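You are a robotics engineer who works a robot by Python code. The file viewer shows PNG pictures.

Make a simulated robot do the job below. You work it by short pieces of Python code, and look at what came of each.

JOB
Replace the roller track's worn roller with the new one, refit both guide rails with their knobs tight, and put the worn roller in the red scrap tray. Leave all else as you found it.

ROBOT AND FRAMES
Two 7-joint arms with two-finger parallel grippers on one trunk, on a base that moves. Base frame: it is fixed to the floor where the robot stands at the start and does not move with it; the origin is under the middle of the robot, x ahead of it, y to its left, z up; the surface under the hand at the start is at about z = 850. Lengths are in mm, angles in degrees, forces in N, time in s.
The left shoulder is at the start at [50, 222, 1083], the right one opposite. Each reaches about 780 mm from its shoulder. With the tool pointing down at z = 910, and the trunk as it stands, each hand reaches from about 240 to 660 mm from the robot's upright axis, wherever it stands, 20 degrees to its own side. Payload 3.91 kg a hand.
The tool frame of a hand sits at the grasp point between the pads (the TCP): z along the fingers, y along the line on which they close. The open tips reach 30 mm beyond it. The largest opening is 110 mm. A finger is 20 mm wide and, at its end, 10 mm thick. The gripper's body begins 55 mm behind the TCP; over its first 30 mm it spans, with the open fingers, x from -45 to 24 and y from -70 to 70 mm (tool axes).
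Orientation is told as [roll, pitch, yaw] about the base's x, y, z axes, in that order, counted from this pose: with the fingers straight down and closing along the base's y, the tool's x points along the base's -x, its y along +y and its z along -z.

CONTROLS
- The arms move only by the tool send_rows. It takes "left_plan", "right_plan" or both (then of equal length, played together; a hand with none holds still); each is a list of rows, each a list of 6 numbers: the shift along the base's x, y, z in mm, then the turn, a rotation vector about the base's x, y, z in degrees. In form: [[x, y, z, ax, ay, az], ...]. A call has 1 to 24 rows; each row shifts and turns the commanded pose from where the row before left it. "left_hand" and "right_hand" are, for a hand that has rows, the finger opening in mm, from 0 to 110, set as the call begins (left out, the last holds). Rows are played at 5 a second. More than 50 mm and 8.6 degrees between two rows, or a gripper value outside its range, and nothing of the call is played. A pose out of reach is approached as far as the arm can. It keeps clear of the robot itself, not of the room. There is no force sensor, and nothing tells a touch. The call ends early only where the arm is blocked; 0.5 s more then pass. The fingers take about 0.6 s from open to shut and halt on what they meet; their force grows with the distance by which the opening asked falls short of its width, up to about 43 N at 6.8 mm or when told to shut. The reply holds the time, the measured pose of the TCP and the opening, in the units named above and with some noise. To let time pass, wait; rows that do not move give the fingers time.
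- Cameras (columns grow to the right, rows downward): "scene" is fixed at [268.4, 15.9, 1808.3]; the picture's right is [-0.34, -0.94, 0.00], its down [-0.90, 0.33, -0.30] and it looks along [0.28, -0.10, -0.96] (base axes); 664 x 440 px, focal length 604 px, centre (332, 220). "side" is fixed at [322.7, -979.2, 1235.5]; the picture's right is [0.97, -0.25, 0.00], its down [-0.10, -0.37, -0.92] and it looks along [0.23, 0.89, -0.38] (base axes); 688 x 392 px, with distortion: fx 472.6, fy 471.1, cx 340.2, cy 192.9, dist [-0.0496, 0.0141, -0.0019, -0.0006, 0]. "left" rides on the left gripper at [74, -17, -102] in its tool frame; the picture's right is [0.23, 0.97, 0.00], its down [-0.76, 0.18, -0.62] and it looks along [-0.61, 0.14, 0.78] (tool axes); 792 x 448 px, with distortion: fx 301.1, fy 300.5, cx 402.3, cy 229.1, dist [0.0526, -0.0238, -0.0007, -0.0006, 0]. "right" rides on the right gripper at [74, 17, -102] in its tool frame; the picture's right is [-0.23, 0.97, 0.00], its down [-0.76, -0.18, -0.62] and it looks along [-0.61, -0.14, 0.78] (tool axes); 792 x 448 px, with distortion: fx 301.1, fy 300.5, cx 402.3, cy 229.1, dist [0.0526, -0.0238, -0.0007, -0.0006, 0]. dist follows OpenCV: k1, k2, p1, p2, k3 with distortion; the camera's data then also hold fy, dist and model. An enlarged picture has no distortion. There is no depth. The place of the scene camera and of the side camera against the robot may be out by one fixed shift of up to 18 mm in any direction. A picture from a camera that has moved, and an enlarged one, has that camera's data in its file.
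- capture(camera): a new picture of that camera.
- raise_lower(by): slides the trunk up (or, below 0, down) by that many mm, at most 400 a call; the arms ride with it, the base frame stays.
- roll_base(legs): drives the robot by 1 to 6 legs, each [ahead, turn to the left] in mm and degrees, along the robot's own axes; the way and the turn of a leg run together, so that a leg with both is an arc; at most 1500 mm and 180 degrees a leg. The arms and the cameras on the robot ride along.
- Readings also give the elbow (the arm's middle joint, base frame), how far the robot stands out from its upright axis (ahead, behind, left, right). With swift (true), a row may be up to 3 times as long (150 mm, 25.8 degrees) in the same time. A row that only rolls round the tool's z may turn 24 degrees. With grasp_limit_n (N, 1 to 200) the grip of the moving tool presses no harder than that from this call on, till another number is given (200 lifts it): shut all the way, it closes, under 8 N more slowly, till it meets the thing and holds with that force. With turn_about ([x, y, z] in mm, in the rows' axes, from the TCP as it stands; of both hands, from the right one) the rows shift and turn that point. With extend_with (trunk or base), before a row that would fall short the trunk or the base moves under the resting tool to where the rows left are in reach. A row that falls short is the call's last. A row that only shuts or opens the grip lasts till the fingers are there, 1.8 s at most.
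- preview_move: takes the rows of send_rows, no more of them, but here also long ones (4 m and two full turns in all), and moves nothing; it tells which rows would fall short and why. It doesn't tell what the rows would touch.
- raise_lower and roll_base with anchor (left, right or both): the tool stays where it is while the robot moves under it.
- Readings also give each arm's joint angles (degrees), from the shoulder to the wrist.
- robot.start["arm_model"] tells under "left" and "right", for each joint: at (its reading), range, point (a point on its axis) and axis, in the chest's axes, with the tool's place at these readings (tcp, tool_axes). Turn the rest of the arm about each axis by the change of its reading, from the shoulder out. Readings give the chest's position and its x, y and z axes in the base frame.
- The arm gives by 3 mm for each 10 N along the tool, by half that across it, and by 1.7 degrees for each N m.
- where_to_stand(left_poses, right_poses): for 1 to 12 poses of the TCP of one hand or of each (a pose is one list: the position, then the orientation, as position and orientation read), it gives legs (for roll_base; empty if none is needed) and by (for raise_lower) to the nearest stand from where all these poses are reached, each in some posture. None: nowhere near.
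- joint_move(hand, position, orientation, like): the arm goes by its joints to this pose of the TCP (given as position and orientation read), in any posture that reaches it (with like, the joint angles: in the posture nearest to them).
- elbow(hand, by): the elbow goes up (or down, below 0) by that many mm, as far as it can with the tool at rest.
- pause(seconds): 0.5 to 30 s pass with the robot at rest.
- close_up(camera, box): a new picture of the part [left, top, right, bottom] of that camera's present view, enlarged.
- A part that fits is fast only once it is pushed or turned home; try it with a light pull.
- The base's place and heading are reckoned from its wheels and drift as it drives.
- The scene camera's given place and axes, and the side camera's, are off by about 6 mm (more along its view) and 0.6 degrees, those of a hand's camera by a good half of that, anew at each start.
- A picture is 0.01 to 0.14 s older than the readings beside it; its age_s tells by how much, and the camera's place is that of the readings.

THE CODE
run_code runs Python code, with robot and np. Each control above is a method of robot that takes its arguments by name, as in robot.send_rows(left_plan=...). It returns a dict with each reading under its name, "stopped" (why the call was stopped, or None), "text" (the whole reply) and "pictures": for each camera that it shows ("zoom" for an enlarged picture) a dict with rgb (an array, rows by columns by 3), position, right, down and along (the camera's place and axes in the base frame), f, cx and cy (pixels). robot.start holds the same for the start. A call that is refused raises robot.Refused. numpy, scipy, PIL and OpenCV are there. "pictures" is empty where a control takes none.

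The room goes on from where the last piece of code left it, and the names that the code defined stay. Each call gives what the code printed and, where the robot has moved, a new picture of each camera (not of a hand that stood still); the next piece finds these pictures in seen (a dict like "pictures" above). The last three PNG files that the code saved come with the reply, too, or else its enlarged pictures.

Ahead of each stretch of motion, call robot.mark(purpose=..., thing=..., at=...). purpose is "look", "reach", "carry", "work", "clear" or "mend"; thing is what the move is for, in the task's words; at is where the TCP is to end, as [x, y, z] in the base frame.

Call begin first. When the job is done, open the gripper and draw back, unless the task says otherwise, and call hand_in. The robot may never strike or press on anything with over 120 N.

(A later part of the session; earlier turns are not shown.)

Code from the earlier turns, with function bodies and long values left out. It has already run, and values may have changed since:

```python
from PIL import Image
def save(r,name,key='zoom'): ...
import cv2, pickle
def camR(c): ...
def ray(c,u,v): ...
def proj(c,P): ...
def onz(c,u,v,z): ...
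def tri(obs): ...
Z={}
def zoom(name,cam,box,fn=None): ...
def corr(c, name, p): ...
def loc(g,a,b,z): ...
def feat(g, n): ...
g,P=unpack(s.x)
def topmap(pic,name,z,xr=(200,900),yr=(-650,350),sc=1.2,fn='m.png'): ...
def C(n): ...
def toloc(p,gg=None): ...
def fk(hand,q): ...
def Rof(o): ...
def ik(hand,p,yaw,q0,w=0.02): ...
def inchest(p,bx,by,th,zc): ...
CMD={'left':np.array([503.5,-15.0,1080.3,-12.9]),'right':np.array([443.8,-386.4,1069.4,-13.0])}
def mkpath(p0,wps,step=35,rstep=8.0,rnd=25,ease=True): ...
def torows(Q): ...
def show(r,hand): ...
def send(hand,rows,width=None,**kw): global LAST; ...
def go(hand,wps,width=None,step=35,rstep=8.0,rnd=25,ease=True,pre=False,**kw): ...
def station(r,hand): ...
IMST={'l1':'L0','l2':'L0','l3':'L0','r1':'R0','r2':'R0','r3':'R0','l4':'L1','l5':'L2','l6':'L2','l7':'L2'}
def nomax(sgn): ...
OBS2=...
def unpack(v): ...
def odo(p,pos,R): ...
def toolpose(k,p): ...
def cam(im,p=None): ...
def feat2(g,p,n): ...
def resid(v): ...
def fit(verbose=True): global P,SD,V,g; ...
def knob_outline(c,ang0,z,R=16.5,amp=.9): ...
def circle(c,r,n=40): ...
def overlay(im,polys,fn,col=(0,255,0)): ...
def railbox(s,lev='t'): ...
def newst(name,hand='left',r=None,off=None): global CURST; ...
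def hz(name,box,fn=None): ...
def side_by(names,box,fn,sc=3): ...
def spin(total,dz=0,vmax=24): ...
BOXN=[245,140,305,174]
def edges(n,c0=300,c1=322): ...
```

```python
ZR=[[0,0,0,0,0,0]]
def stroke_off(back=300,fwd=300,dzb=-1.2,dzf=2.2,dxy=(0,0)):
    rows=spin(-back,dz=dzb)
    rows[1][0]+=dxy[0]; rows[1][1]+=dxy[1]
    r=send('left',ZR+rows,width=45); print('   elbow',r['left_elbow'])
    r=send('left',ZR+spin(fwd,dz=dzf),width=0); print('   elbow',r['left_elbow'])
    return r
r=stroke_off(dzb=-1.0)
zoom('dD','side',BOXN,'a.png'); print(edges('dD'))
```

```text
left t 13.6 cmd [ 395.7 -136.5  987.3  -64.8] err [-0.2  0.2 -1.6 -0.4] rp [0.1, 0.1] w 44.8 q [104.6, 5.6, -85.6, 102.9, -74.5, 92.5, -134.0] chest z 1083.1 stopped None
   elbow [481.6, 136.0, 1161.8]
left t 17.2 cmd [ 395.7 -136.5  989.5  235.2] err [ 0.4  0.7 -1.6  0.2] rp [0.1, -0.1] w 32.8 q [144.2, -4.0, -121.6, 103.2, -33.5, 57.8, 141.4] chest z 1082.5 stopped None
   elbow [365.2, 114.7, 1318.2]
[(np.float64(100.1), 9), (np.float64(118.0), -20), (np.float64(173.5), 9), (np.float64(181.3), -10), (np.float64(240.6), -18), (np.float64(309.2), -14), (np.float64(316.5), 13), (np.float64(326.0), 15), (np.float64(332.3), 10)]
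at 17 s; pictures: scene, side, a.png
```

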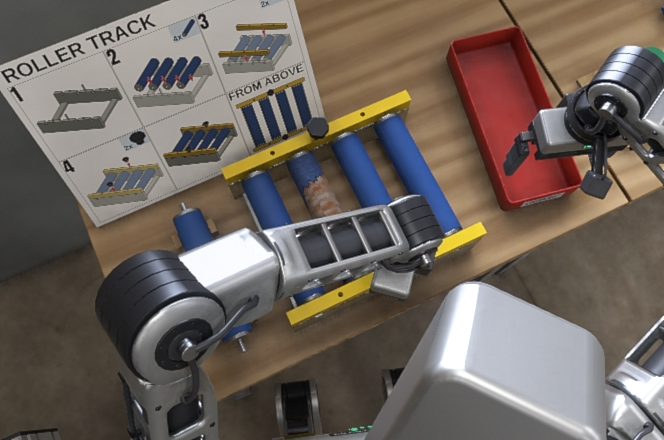

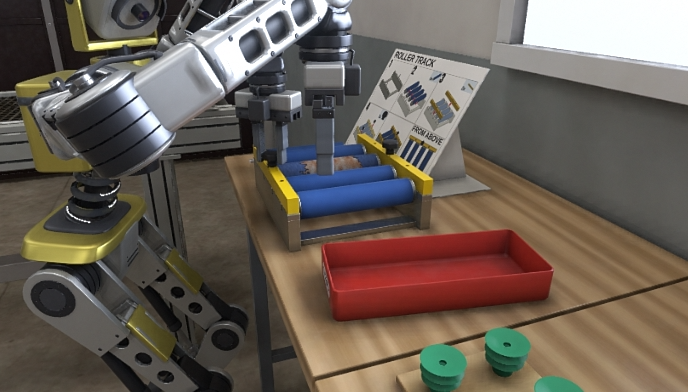

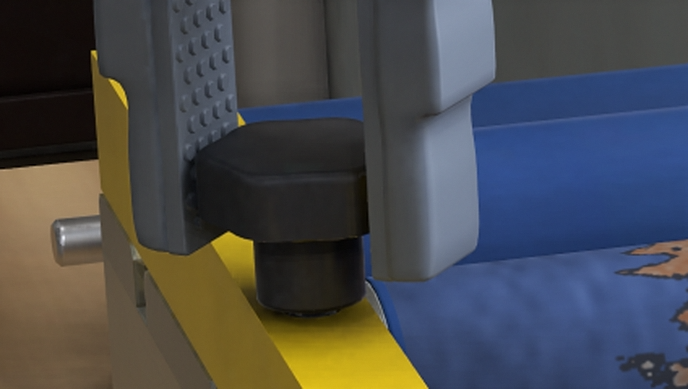

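```python
def vshift(a,b,box,maxs=30):
    # upward shift of box content from picture a to picture b
    A=Z[a]['rgb'].astype(np.float32).mean(2); B=Z[b]['rgb'].astype(np.float32).mean(2)
    T=A[box[1]:box[3],box[0]:box[2]]; y0=max(box[1]-maxs,0)
    S=B[y0:box[3]+maxs,box[0]-10:box[2]+10]
    m=cv2.matchTemplate(S,T,cv2.TM_CCOEFF_NORMED); j,i=np.unravel_index(m.argmax(),m.shape)
    dj=0
    if 0<j<m.shape[0]-1: a_,b_,c_=m[j-1:j+2,i]; dj=.5*(a_-c_)/(a_-2*b_+c_)
    return box[1]-(y0+j+dj), i-10, float(m.max())
NST={'near':590.}
rise=12.0 # px so far
for i in range(3):
    Z['dP']=Z['dD']; r=stroke_off(dzb=-1.15); NST['near']+=300
    zoom('dD','side',BOXN,'a.png')
    o=int(rise-12); s_,dx,q=vshift('dP','dD',[235,105-o,355,265-o]); rise+=s_
    print('deg',NST['near'],'rise px',round(s_,1),'dx',dx,'q',round(q,2),'total mm',round(rise*.174,2))
    if abs(s_-6.1)>1.5: break
```

```text
left t 21.0 cmd [ 395.7  -136.5   988.35  -64.8 ] err [ 2.1  -0.5   0.45  0.2 ] rp [-0.2, 0.0] w 44.7 q [104.1, 5.8, -84.9, 102.8, -74.8, 93.0, -133.7] chest z 1084.7 stopped None
   elbow [481.9, 139.0, 1156.5]
left t 24.7 cmd [ 395.7  -136.5   990.55  235.2 ] err [-0.1   0.1  -0.95  0.1 ] rp [-0.1, -0.1] w 32.6 q [143.6, -3.7, -121.0, 102.8, -34.0, 58.8, 141.6] chest z 1084.2 stopped None
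   elbow [370.0, 116.8, 1315.2]
deg 890.0 rise px 6.1 dx -1 q 0.98 total mm 3.15
left t 28.4 cmd [ 395.7 -136.5  989.4  -64.8] err [ 0.   0.   0.3 -0.2] rp [-0.3, 0.1] w 45.0 q [103.4, 5.7, -83.9, 102.7, -75.1, 93.9, -133.7] chest z 1082.6 stopped None
   elbow [483.2, 138.8, 1154.8]
left t 32.1 cmd [ 395.7 -136.5  991.6  235.2] err [ 0.  -0.2  1.8  0.2] rp [-0.2, -0.2] w 33.0 q [143.7, -3.4, -120.6, 102.5, -34.3, 59.4, 141.9] chest z 1082.5 stopped None
   elbow [372.2, 121.3, 1317.4]
deg 1190.0 rise px 13.1 dx 2 q 0.97 total mm 5.43
at 32 s; pictures: scene, left, side, a.png
```

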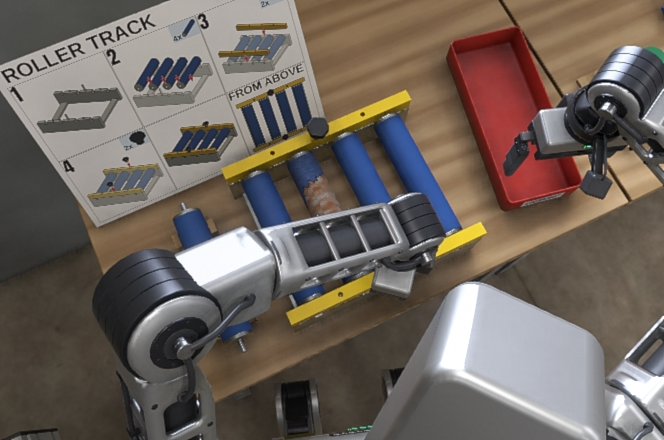

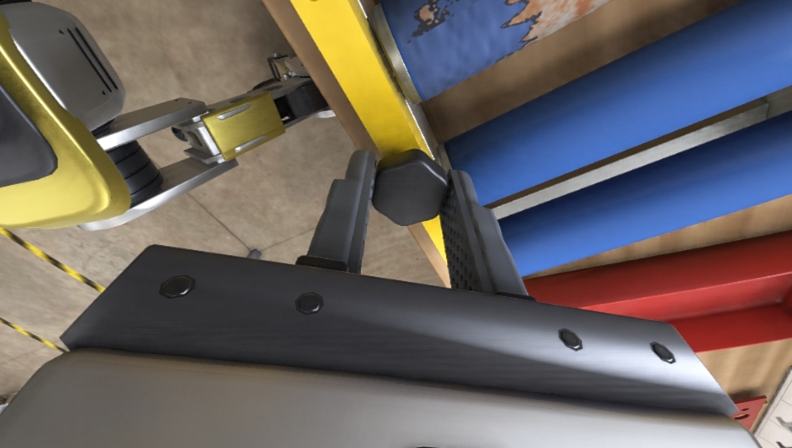

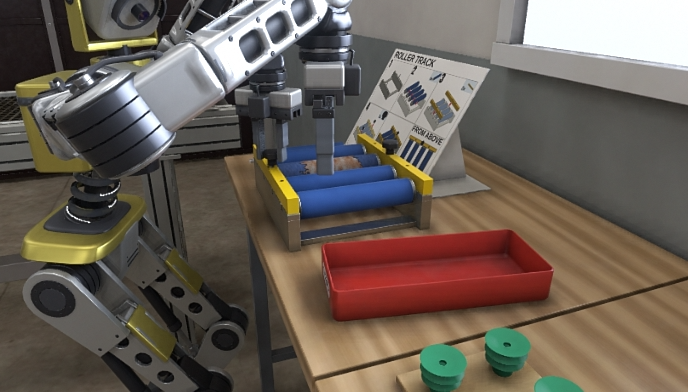

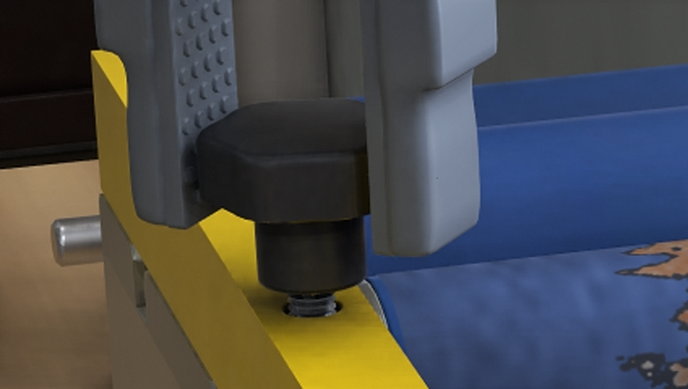

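```python
newst('L7'); hz('l12',[270,120,530,267],'c.png')
robot.mark(purpose='carry',thing='near guide rail knob',at=[466,50,890])
r=go('left',[[395.7,-136.5,1012,235.2]],step=8)
zoom('dE','side',[245,130,305,174],'a.png')
newst('L8'); hz('l13',[270,120,530,267],'b.png')
```

```text
left t 33.5 cmd [ 395.7 -136.5 1012.   235.2] err [0.  0.  0.3 0.2] rp [-0.2, -0.2] w 33.0 q [145.0, -2.2, -119.2, 101.0, -33.0, 62.8, 141.0] chest z 1082.5 stopped None
at 34 s; pictures: scene, left, side, c.png, a.png, b.png
```

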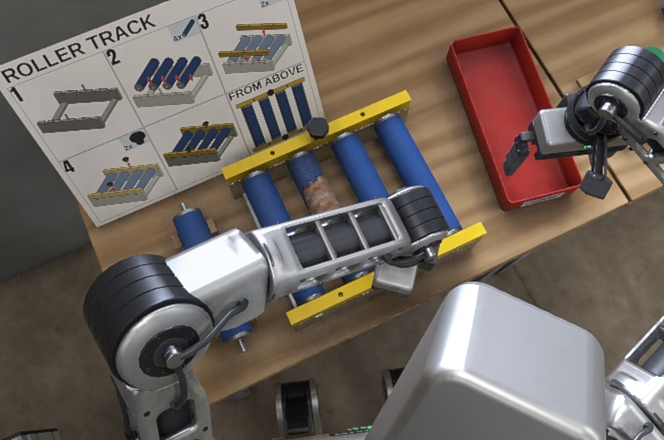

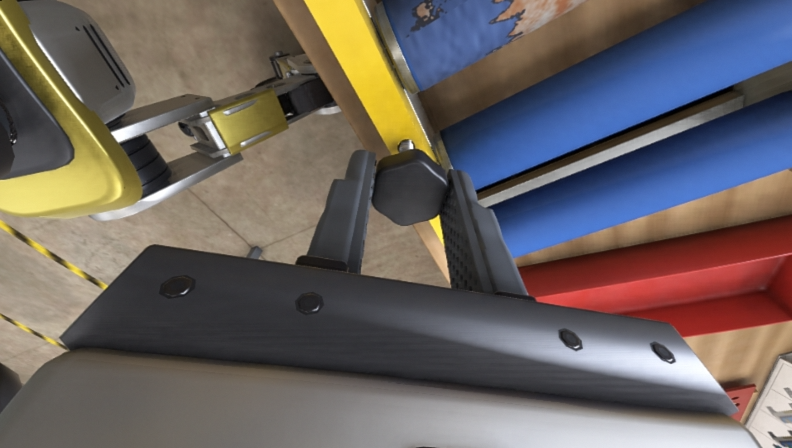

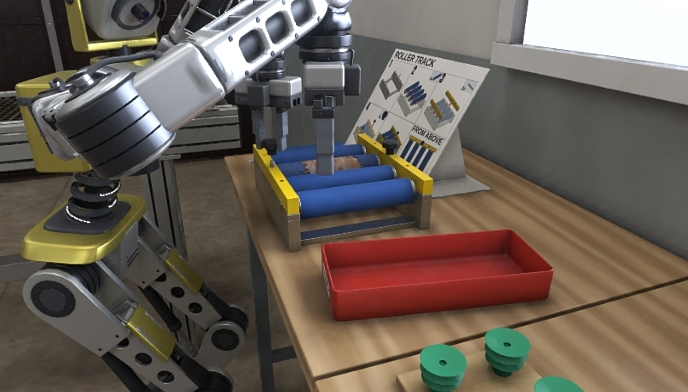

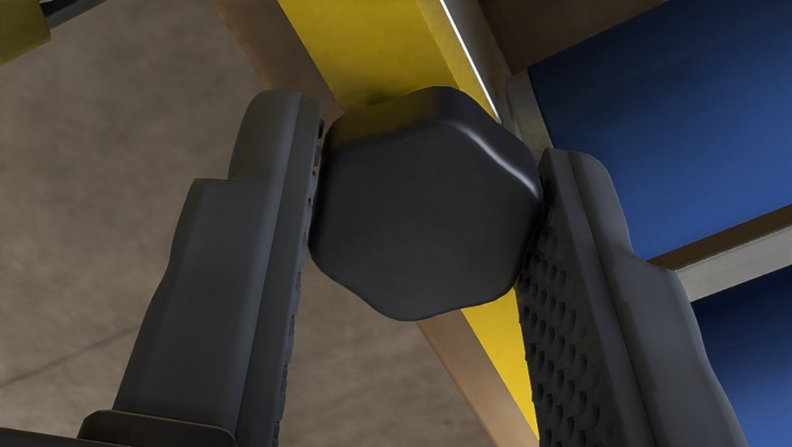

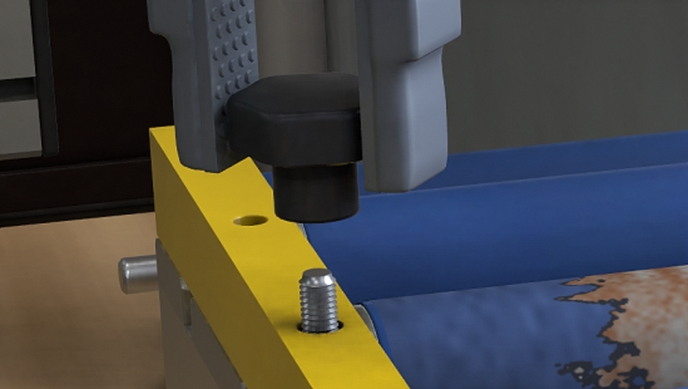

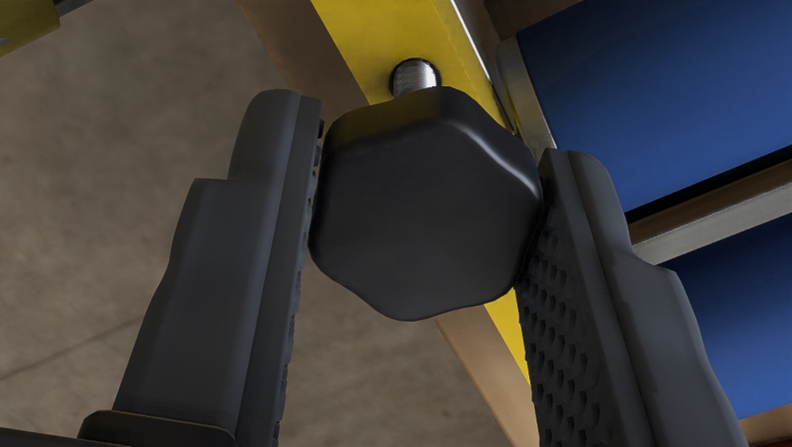

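```python
OBS2+=[('l13','NCht',415,80),('dE','NCht',320,326)]
fit(False)
c=cam('s6')
for nm,u,v,z in[('cradle right edge',304,112,856),('cradle right corner',408,343,856),('cradle left',200,160,856),('cradle left',298,394,856),('bar',392,48,870),('bar',512,308,870)]:
    print(nm,toloc(onz(c,u,v,z)))
pa,e=tri([(cam('s6'),370,427),(cam('l3'),392.5,31)]); print('near axle end',pa,toloc(pa),e)
for im,u,v in(('d3',58,241),):
    o,d=ray(cam(im),u,v); print(toloc(o+d*(pa[1]-o[1])/d[1]))
zoom('s7','scene',[130,180,290,286],'a.png')
def knob_in_tool(im,pts,zt):
    # top-face lobes back-projected on the plane tool z = zt
    tp,Rt=toolpose(IMST[im],P); out=[]
    for u,v in pts:
        o,d=ray(cam(im),u,v); o=Rt.T@(o-tp); d=Rt.T@d; out.append(o+d*(zt-o[2])/d[2])
    return np.array(out)
print(knob_in_tool('l9',[(408,331),(507,304),(308,255)],14.7))
print(knob_in_tool('l13',[(408,321),(507,296),(309,245)],14.7))
```

```text
x=516.75(0.72) y=-124.22(0.65) yaw=5.27(0.19) L=317.39(1.43) w=18.69(0.21) zt=947.24(1.19) h=27.27(0.26) S=242.91(1.18) d=77.44(0.41) z0=850.32(1.58) kh=25.34(0.44) fx=9.81(0.25) fg=0.74(0.31) fz=29.94(0.58)
cradle right edge [ 63.32 205.33 856.  ]
cradle right corner [-88.38 203.74 856.  ]
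cradle left [ 62.23 271.67 856.  ]
cradle left [-88.18 271.2  856.  ]
bar [ 72.98 142.71 870.  ]
bar [-97.74 142.2  870.  ]
near axle end [377.95 109.09 813.67] [-116.79  245.07  813.67] [0.17 0.17]
[-127.84  246.09  880.78]
[[-17.81   2.15  14.7 ]
 [ -9.36  15.59  14.7 ]
 [ -7.28 -15.27  14.7 ]]
[[-15.89   1.7   14.7 ]
 [ -7.91  15.15  14.7 ]
 [ -5.53 -15.41  14.7 ]]
at 34 s; pictures: a.png
```

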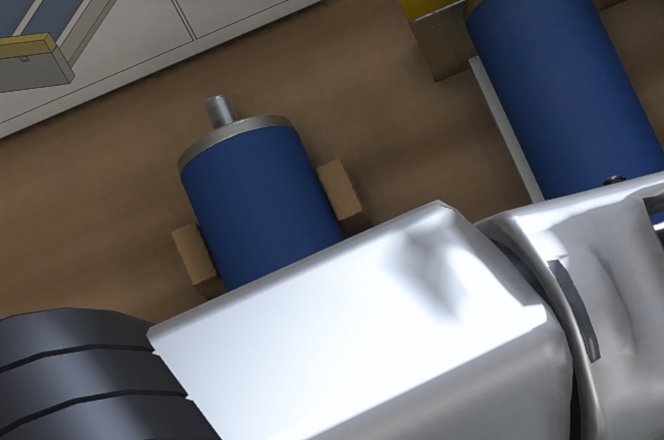

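```python
def W(a,b,z,yaw): return list(loc(g,a,b,z))+[yaw]
K1=W(-32,174,889.3,95.2); print(K1)
wps=[K1[:2]+[1012,101],K1[:2]+[965,95.2],K1[:2]+[897,95.2]]
rows=torows(mkpath(CMD['left'],wps,step=35,rstep=8.4,rnd=[45,10]))+[[0,0,-5,0,0,0],[0,0,-2.7,0,0,0]]
print(len(rows)); print(np.array(rows)[:,[0,1,2,5]].T)
print(robot.preview_move(left_plan=rows[:24])['text'])
```

```text
[np.float64(468.9051356833914), np.float64(46.10245101135409), np.float64(889.3), 95.2]
22
[[  2.52   4.57   4.57   4.57   4.57   4.57   4.57   4.57   4.57   4.57   4.57   4.57   4.57   4.53   4.42   4.2    2.67   0.     0.     0.     0.     0.  ]
 [  6.27  11.41  11.41  11.41  11.41  11.41  11.41  11.41  11.41  11.41  11.41  11.41  11.4   11.29  11.02  10.48   6.66   0.     0.     0.     0.     0.  ]
 [  0.     0.     0.     0.     0.     0.     0.     0.     0.     0.     0.     0.    -0.06  -0.7   -2.29  -5.54 -20.83 -34.93 -34.93 -15.72  -5.    -2.7 ]
 [ -4.61  -8.38  -8.38  -8.38  -8.38  -8.38  -8.38  -8.38  -8.38  -8.38  -8.38  -8.38  -8.38  -8.38  -8.38  -8.38  -7.47  -2.17   0.     0.     0.     0.  ]]
every row is in reach
at 34 s; pictures: scene, side
```

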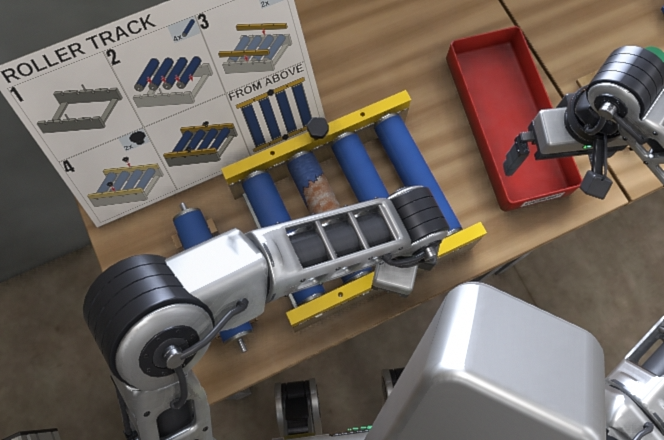

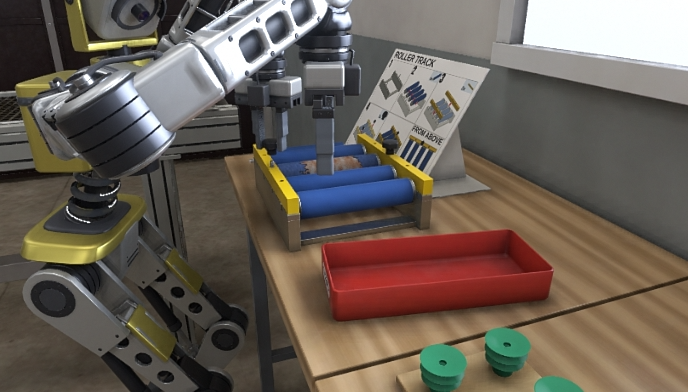

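```python
robot.mark(purpose='carry',thing='near guide rail knob',at=[469,46,889])
rows[-1][2]=-3.0
r=send('left',rows); print(r['left_elbow'])
newst('L9'); hz('l14',[270,120,530,267],'a.png')
```

```text
left t 38.3 cmd [468.91  46.1  889.    95.2 ] err [1.79 1.6  0.3  0.3 ] rp [0.0, 0.0] w 33.0 q [113.3, 40.8, -116.8, 124.2, -81.2, 71.4, 6.3] chest z 1083.4 stopped None
[455.0, 319.6, 1168.5]
at 38 s; pictures: scene, left, side, a.png
```

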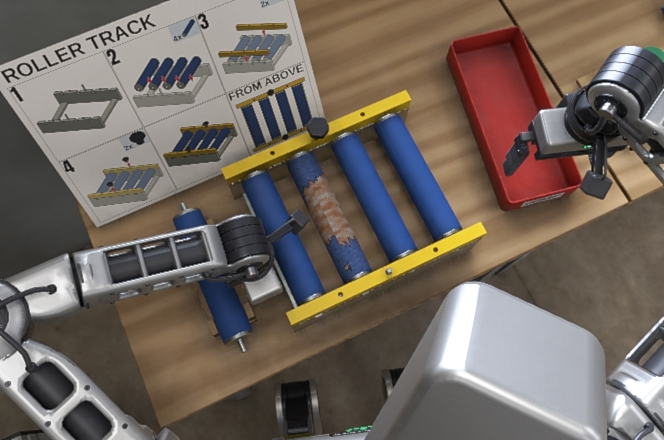

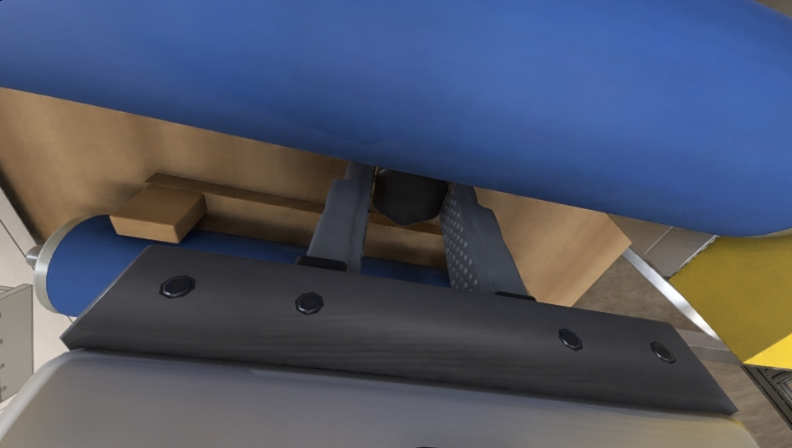

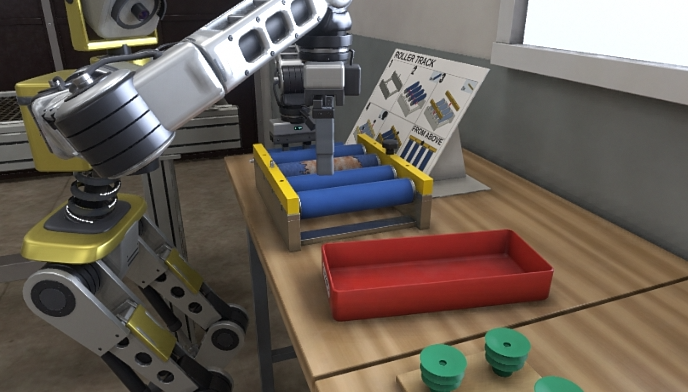

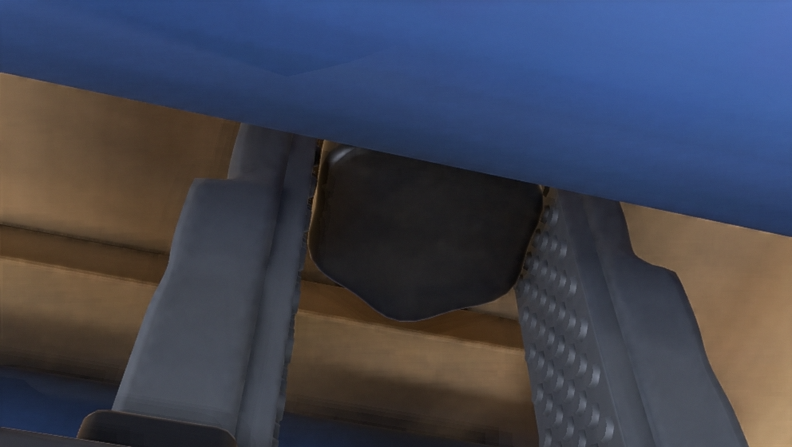

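```python
kf=feat2(g,P,'FCk'); print(kf)
wps=[K1[:2]+[1015,95.2],[kf[0],kf[1],1022,5.9]]
rows=ZR+torows(mkpath(CMD['left'],wps,step=40,rstep=8.4,rnd=45))
print(len(rows),robot.preview_move(left_plan=rows)['text'])
robot.mark(purpose='reach',thing='far guide rail knob',at=[638,-113,987])
r=send('left',rows,width=48); print(r['text'])
newst('L10'); hz('l15',[270,90,530,237],'a.png')
zoom('dF','side',[345,105,455,167],'b.png')
kf=feat2(g,P,'FCk')
overlay('l15',[knob_outline(kf,5.9,kf[2]-1),railbox('F'),circle([kf[0],kf[1],g['zt']],9)],'a.png')
```

```text
[ 637.69 -113.07  972.58]
16 every row is in reach
left t 42.2 cmd [ 637.69 -113.07 1022.      5.9 ] err [ 1.51 -0.03  0.7  -0.3 ] rp [-0.1, 0.2] w 47.7 q [107.3, 1.9, -96.8, 47.5, -72.9, 97.3, -115.7] chest z 1083.8 stopped None
clock: 42.2
left_position: [639.2, -113.1, 1022.7]
left_orientation: [-0.1, 0.2, 5.6]
left_width: 47.7
left_joint angles: [107.3, 1.9, -96.8, 47.5, -72.9, 97.3, -115.7]
left_elbow: [475.9, 117.1, 1171.2]
right_position: [445.0, -385.3, 1070.8]
right_orientation: [0.0, 0.0, -13.0]
right_width: 110.2
right_joint angles: [104.3, 56.1, -75.2, 97.8, -77.4, 115.0, -134.4]
right_elbow: [215.6, -512.9, 1134.8]
left joints allow a turn about the tool's z of: [50.0, -300.0]
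trunk travel left (down, up): [-325.0, 157.0]
robot x, y, heading: [100.4, -12.0, -12.7]
stands out: [597.0, 293.0, 293.0, 526.0]
chest position: [99.8, -11.1, 1083.8]
chest axes: [[0.9746, -0.2237, 0.0], [0.2237, 0.9746, -0.0002], [0.0, 0.0002, 1.0]]
at 42 s; pictures: scene, left, side, b.png, a.png
```

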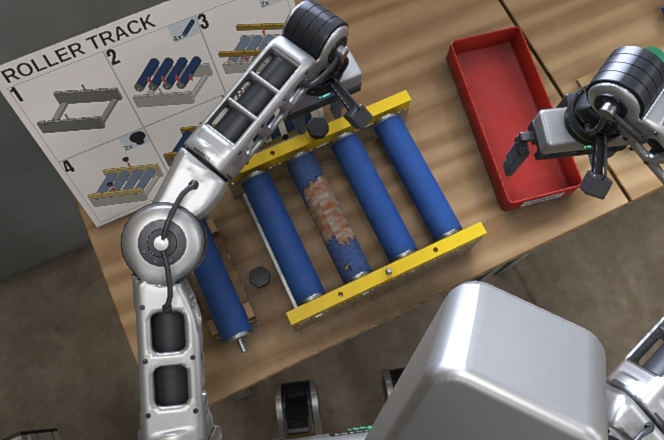

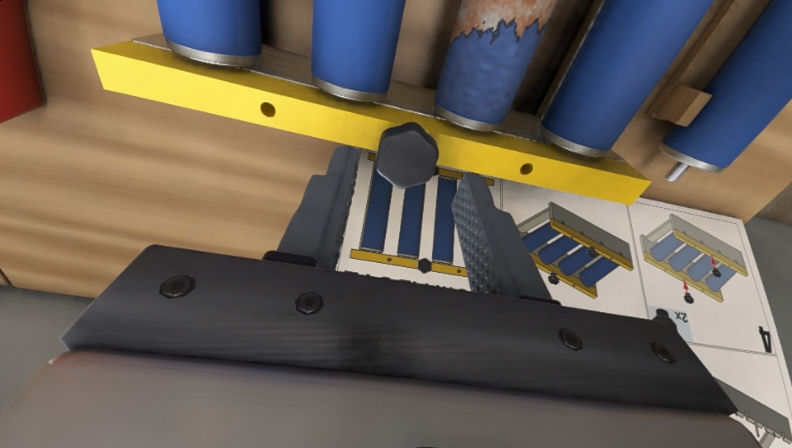

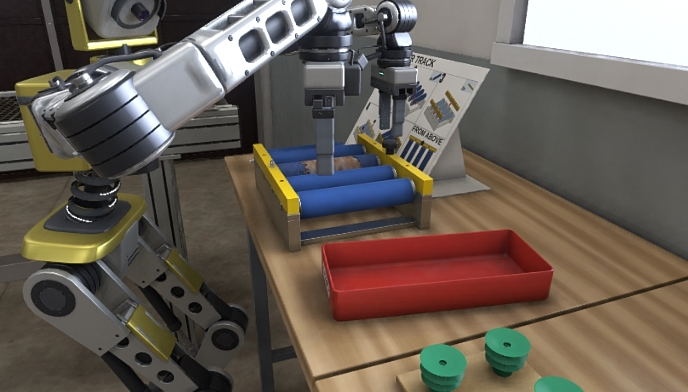

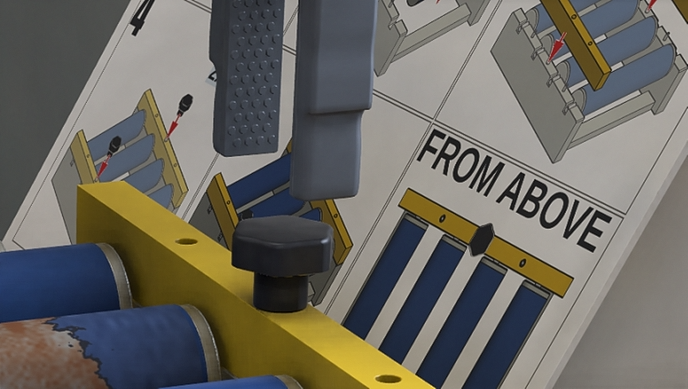

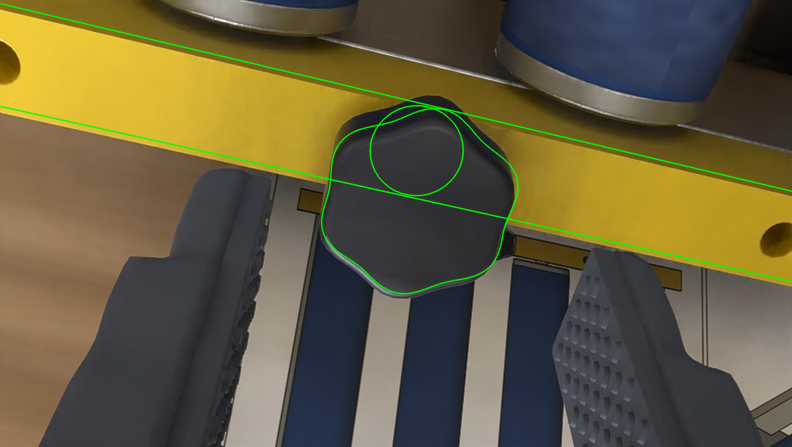

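```python
hz('l16',[70,20,310,156],'a.png'); hz('l17',[500,110,740,246],'b.png')
zoom('s8','scene',[190,240,310,360],'c.png')
```

```text
at 42 s; pictures: a.png, b.png, c.png
```

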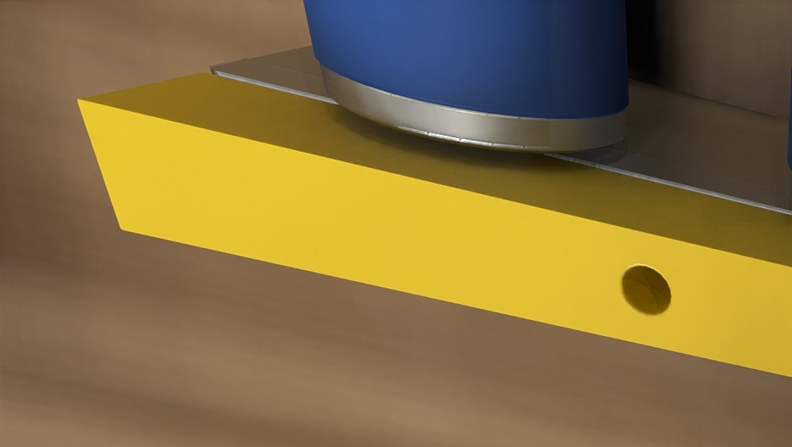

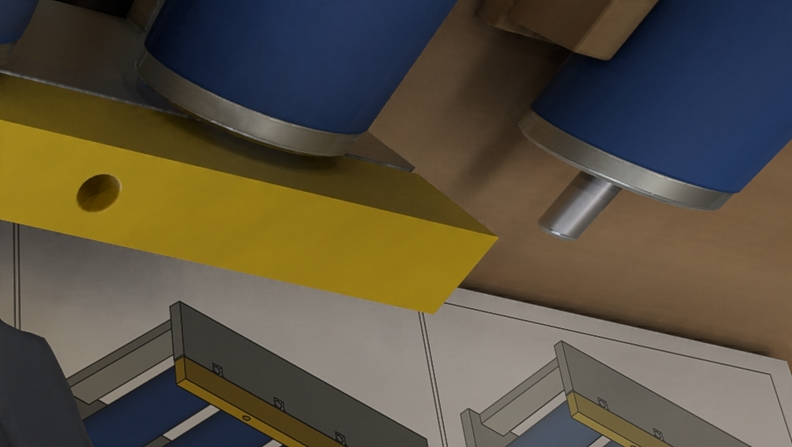

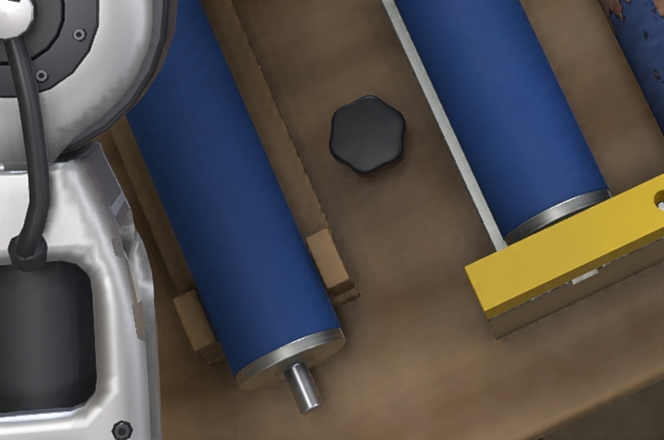

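```python
OBS2+=[('l16','FRit',77,99),('l16','FRot',121,230),('l16','FRht',646.5,289.5),('l16','FRib',203,72),('l17','FLit',498,238),('l17','FLot',435,314),('l17','FLht',99,193),('l17','FLib',410,172),
 ('l15','FCk',418.5,205),('dF','FCk',283,230),('dF','T:L10:++',223,157),('dF','T:L10:-+',278,152),('l15','T:L10:++',591,250),('l15','T:L10:-+',553,346),('l15','T:L10:+-',272,174)]
fit()
kf=feat2(g,P,'FCk'); print(kf,toolpose('L10',P)[0],CMD['left'])
print('knob1',onz(cam('s8'),368,133,g['z0']+25))
fa,e=tri([(cam('l17'),558,231),(cam('s7'),217,99)]); print('far axle end',fa,toloc(fa),e)
overlay('l15',[knob_outline(kf,5.9,kf[2]-1),railbox('F'),circle([kf[0],kf[1],g['zt']],9)],'a.png')
```

```text
x=517.18(0.48) y=-124.34(0.45) yaw=5.30(0.15) L=318.08(1.02) w=18.68(0.17) zt=947.62(0.96) h=27.46(0.22) S=243.51(0.78) d=77.68(0.29) z0=850.43(1.23) kh=25.31(0.43) fx=9.64(0.27) fg=0.87(0.23) fz=29.98(0.58)
  scene [-4.48 -0.78 -1.82  0.37 -0.58  0.17]
  side [ 0.96 -0.4   2.8   0.11  0.27  0.07]
  left [-3.4   0.53  6.77  0.19 -0.23 -0.04]
  right [-2.2  -0.74 -0.93  0.15  0.24 -0.  ]
  shift [-9.53 -2.48  5.42]
  odo [0.96 0.82 0.04]
  L0 [ 0.17  0.17  0.05 -0.03 -0.08  0.01]
  R0 [-0.09 -0.12 -0.02 -0.02 -0.02 -0.01]
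  L1 [-0.07 -0.03 -0.1  -0.01  0.01  0.  ]
  L2 [ 0.04  0.42  0.28  0.02  0.04 -0.02]
  L3 [-0. -0.  0. -0.  0. -0.]
  L4 [-0. -0. -0.  0.  0.  0.]
  L5 [-0. -0. -0. -0. -0. -0.]
  L6 [-0. -0. -0.  0.  0.  0.]
  L7 [-0.  0. -0.  0. -0.  0.]
  L8 [ 0.25 -0.45  0.12  0.02 -0.01 -0.  ]
  L9 [-0.  0. -0. -0. -0. -0.]
  L10 [-0.26  0.02 -0.38  0.1   0.02  0.01]
  res ('l17', 'FLib', 410, 172) [5.41 1.1 ]
  res ('l15', 'FCk', 418.5, 205) [-0.91  3.23]
  res ('l15', 'T:L10:+-', 272, 174) [-0.31  1.73]
[ 638.42 -113.1   972.92] [ 638.34 -112.72 1022.32] [ 637.69 -113.07 1022.      5.9 ]
knob1 [470.53  45.39 875.43]
far axle end [623.67 125.4  884.58] [129.09 238.84 884.58] [0.22 0.22]
at 42 s; pictures: a.png
```

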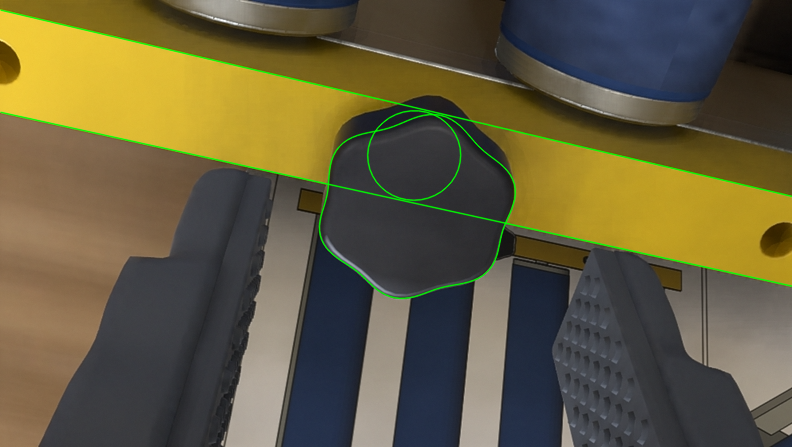

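```python
OBS2=[o for o in OBS2 if o[:2] not in(('l17','FLib'),('l15','FCk'))]
BOXF=[360,128,420,162]
zoom('dG','side',BOXF,'a.png')
r=go('left',[[637.9,-113.2,986.5,5.9]],step=16)
newst('L11'); hz('l18',[270,120,530,267],'b.png')
robot.mark(purpose='work',thing='far guide rail knob',at=[638,-113,988])
rows=spin(284,dz=2.0); rows=[[0,0,0,0,0,4],[0,0,0,0,0,8]]+spin(272,dz=2.0)
print(robot.preview_move(left_plan=rows)['text'])
r=send('left',ZR+rows,width=0); print(r['left_elbow'])
zoom('dH','side',BOXF,'c.png'); print(edges('dG',332,354)); print(edges('dH',332,354))
```

```text
left t 43.5 cmd [ 637.9 -113.2  986.5    5.9] err [-1.  -0.6  0.3  0.1] rp [0.0, 0.1] w 47.7 q [104.2, 3.6, -97.9, 52.0, -74.5, 93.4, -113.3] chest z 1083.8 stopped None
every row is in reach
left t 47.3 cmd [ 637.9 -113.2  988.5  289.9] err [ 0.7  1.1 -0.9  0.3] rp [0.1, 0.3] w 32.6 q [116.4, -1.2, -125.6, 51.6, -47.0, 82.3, 164.3] chest z 1082.8 stopped None
[459.8, 111.1, 1202.2]
[(np.float64(25.3), -26), (np.float64(127.9), 30), (np.float64(179.1), 10), (np.float64(188.2), -12), (np.float64(241.5), -14), (np.float64(303.0), -11), (np.float64(307.1), 65), (np.float64(320.5), 9), (np.float64(328.7), -9), (np.float64(336.5), -11)]
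[(np.float64(25.4), -26), (np.float64(124.3), 21), (np.float64(181.2), -9), (np.float64(235.5), -19), (np.float64(298.2), -13), (np.float64(306.8), 28), (np.float64(336.7), -9)]
at 47 s; pictures: scene, left, side, a.png, b.png, c.png
```

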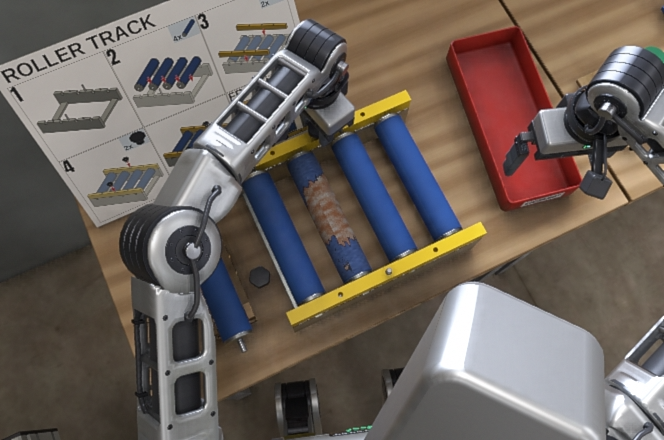

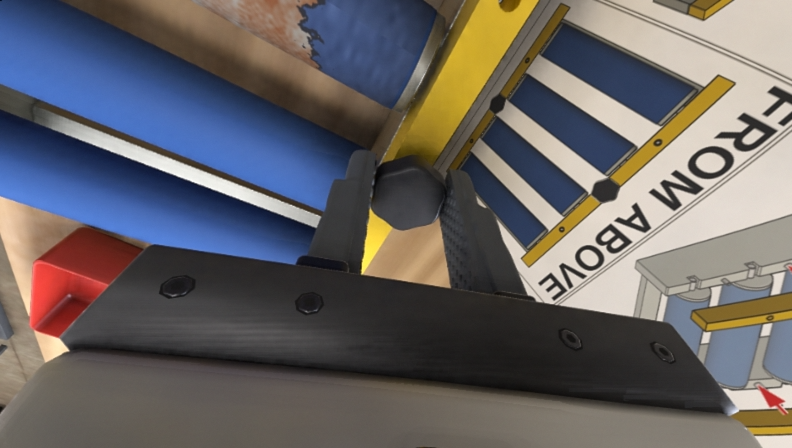

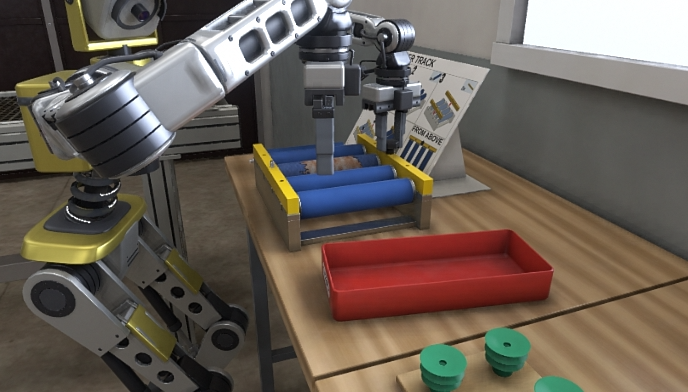

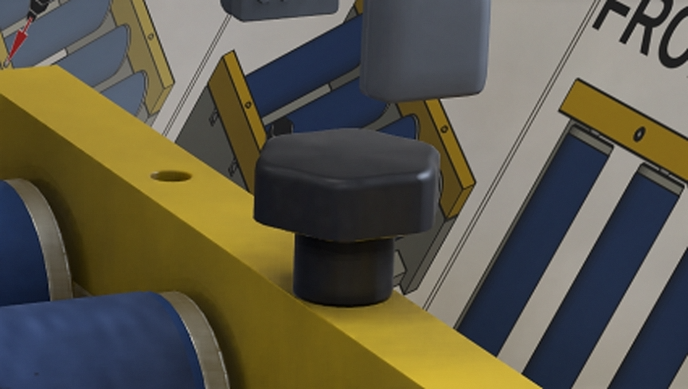

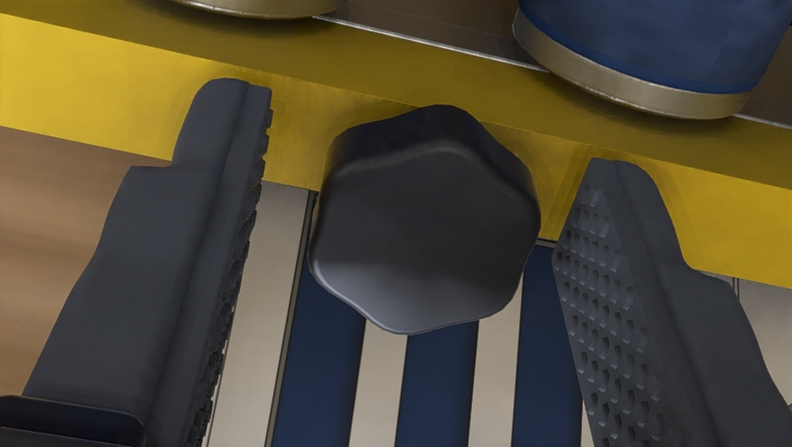

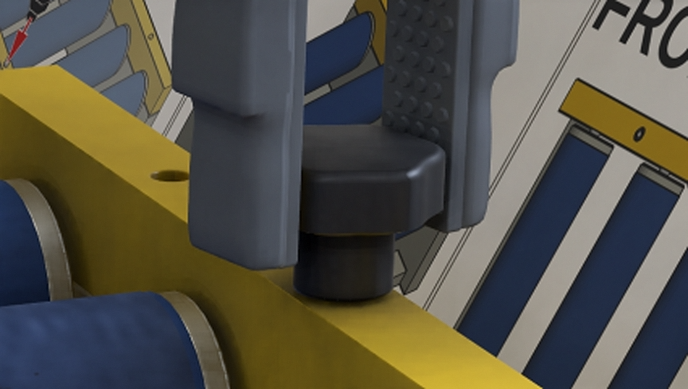

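```python
NST['far']=284.; rise=5.0; dzb=-1.0
for i in range(4):
    Z['dP']=Z['dH']; r=stroke_off(dzb=dzb); dzb=-1.15; NST['far']+=300
    zoom('dH','side',BOXF,'a.png')
    o=int(rise-5); s_,dx,q=vshift('dP','dH',[308,135-o,432,285-o]); rise+=s_
    print('deg',NST['far'],'rise px',round(s_,1),'dx',dx,'q',round(q,2),'total mm',round(rise*.188,2))
    if abs(s_-5.55)>1.5: break
newst('L12'); hz('l19',[270,120,530,267],'b.png')
```

```text
left t 50.9 cmd [ 637.9 -113.2  987.5  -10.1] err [ 0.9  0.5  0.5 -0.2] rp [-0.1, 0.1] w 44.6 q [104.3, 3.7, -97.6, 51.8, -74.5, 93.7, -129.7] chest z 1083.8 stopped None
   elbow [481.1, 127.0, 1154.3]
left t 54.6 cmd [ 637.9 -113.2  989.7  289.9] err [ 0.9  1.4 -0.5  0.4] rp [0.0, 0.2] w 33.1 q [116.2, -1.3, -125.1, 51.2, -47.4, 82.7, 164.2] chest z 1083.8 stopped None
   elbow [460.6, 112.2, 1203.3]
deg 584.0 rise px 6.0 dx 3 q 0.94 total mm 2.06
left t 58.2 cmd [ 637.9  -113.2   988.55  -10.1 ] err [0.1  0.5  0.65 0.  ] rp [0.0, -0.3] w 44.9 q [104.8, 3.5, -98.0, 51.7, -74.1, 93.5, -129.5] chest z 1081.7 stopped None
   elbow [481.1, 125.6, 1156.1]
left t 61.8 cmd [ 637.9  -113.2   990.75  289.9 ] err [0.8  0.   0.15 0.1 ] rp [0.0, 0.2] w 32.8 q [116.0, -1.1, -124.3, 51.1, -48.1, 83.0, 164.3] chest z 1083.1 stopped None
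   elbow [458.6, 110.2, 1202.7]
deg 884.0 rise px 6.0 dx 3 q 0.94 total mm 3.19
left t 65.5 cmd [ 637.9 -113.2  989.6  -10.1] err [-0.2  0.5  2.2  0. ] rp [-0.2, 0.3] w 44.9 q [104.8, 3.3, -97.4, 50.8, -74.1, 94.4, -130.1] chest z 1080.9 stopped None
   elbow [477.5, 123.4, 1153.2]
left t 69.1 cmd [ 637.9 -113.2  991.8  289.9] err [0.7 0.9 2.4 0.4] rp [0.0, 0.1] w 32.6 q [116.0, -1.0, -123.6, 50.9, -48.6, 83.6, 164.6] chest z 1083.5 stopped None
   elbow [459.0, 112.7, 1200.8]
deg 1184.0 rise px 11.0 dx 1 q 0.93 total mm 5.25
at 69 s; pictures: scene, left, side, a.png, b.png
```

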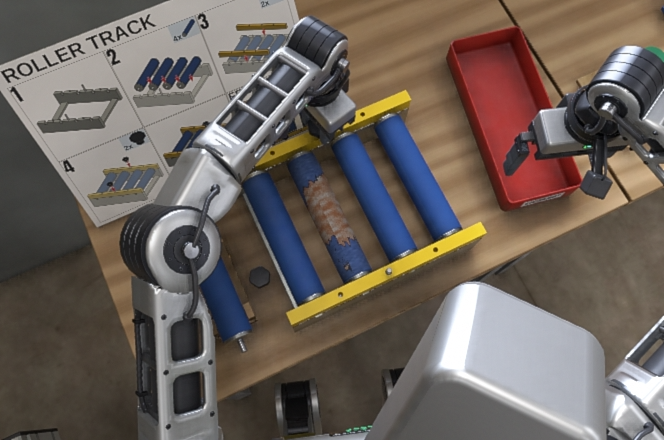

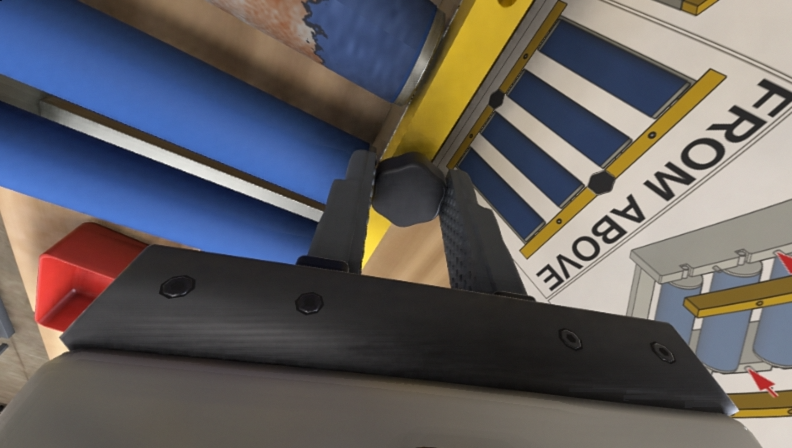

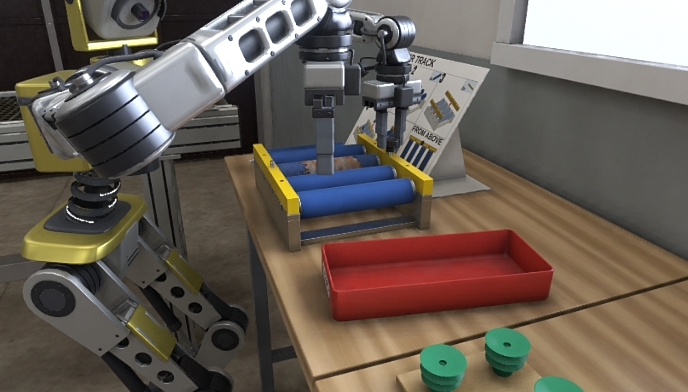

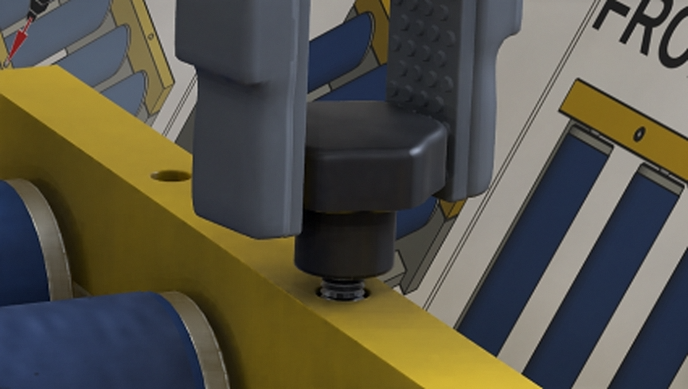

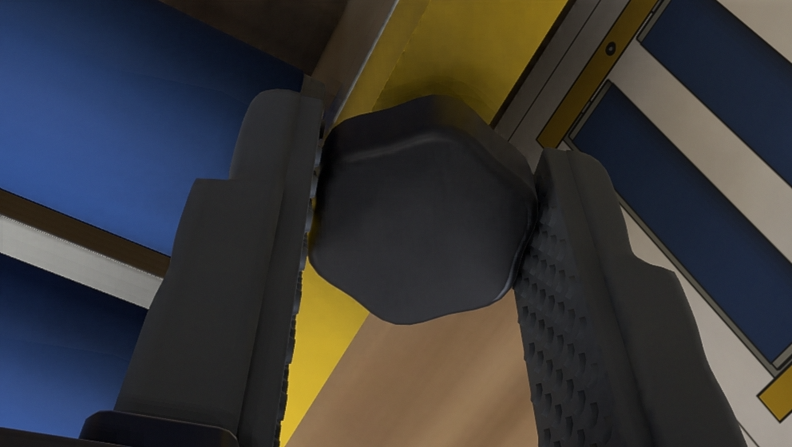

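```python
robot.mark(purpose='carry',thing='far guide rail knob',at=[533,52,889])
r=go('left',[[637.9,-113.2,1012,289.9]],step=8)
zoom('dI','side',[360,120,420,162],'a.png')
newst('L13'); hz('l20',[270,120,530,267],'b.png')
K2=W(32,174,889.0,95.2); print(K2)
wps=[K2[:2]+[1012,101],K2[:2]+[965,95.2],K2[:2]+[897,95.2]]
rows=torows(mkpath(CMD['left'],wps,step=35,rstep=14,rnd=[40,10]))+[[0,0,-5,0,0,0],[0,0,-3,0,0,0]]
print(len(rows),robot.preview_move(left_plan=rows)['text'])
```

```text
left t 70.1 cmd [ 637.9 -113.2 1012.   289.9] err [-0.6 -0.4  2.   0. ] rp [0.2, -0.2] w 32.6 q [117.4, -1.4, -122.6, 49.0, -48.0, 86.1, 163.5] chest z 1083.5 stopped None
[np.float64(532.9834682959848), np.float64(51.87058233042265), np.float64(889.0), 95.2]
20 every row is in reach
at 70 s; pictures: scene, left, side, a.png, b.png
```

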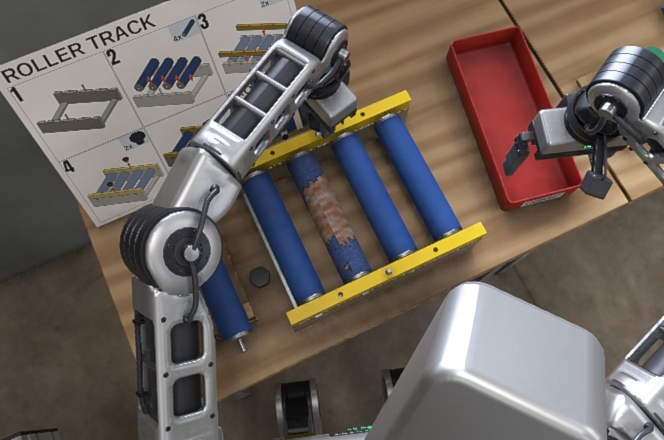

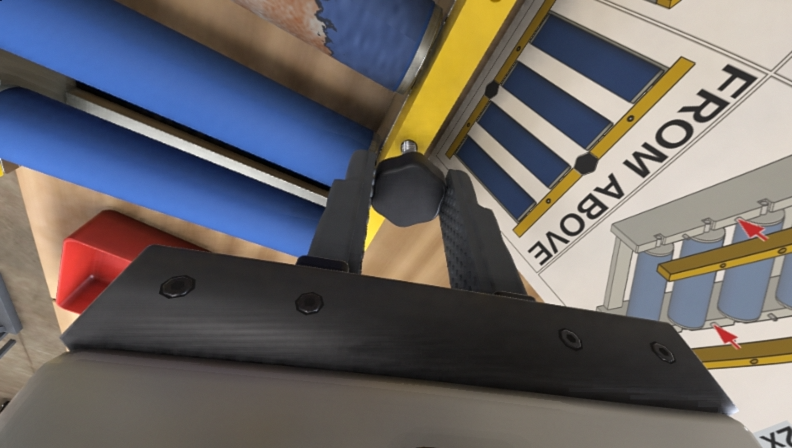

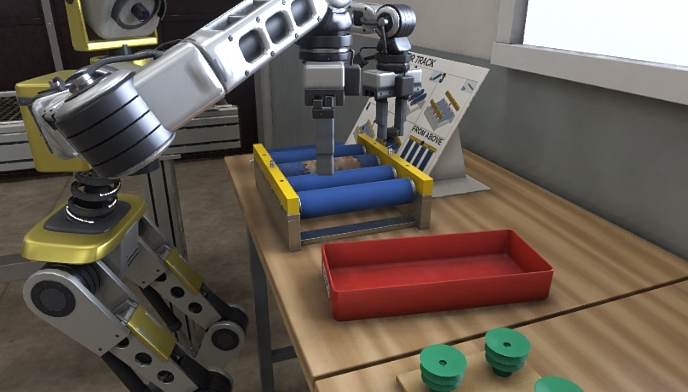

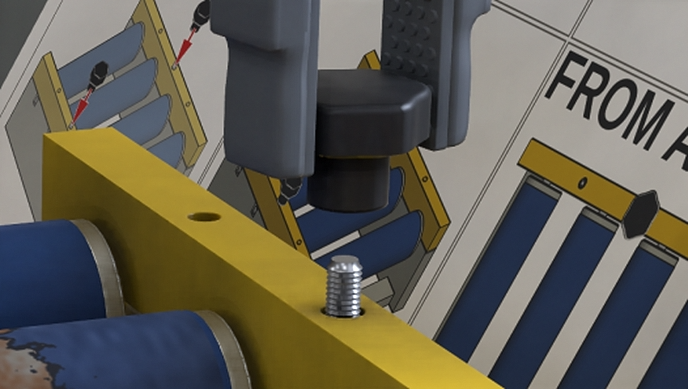

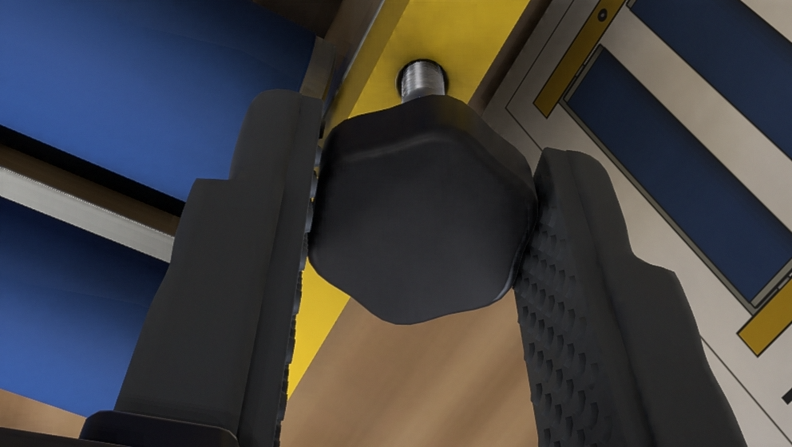

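```python
r=send('left',rows,swift=True); print(r['left_elbow'])
newst('L14'); hz('l21',[270,120,530,267],'a.png')
```

```text
left t 74.4 cmd [532.98  51.87 889.    95.2 ] err [-0.68  0.03  1.3   0.1 ] rp [0.1, 0.0] w 32.6 q [105.1, 42.5, -108.8, 111.1, -82.5, 78.3, -5.7] chest z 1083.1 stopped None
[459.2, 323.7, 1136.1]
at 74 s; pictures: scene, left, side, a.png
```

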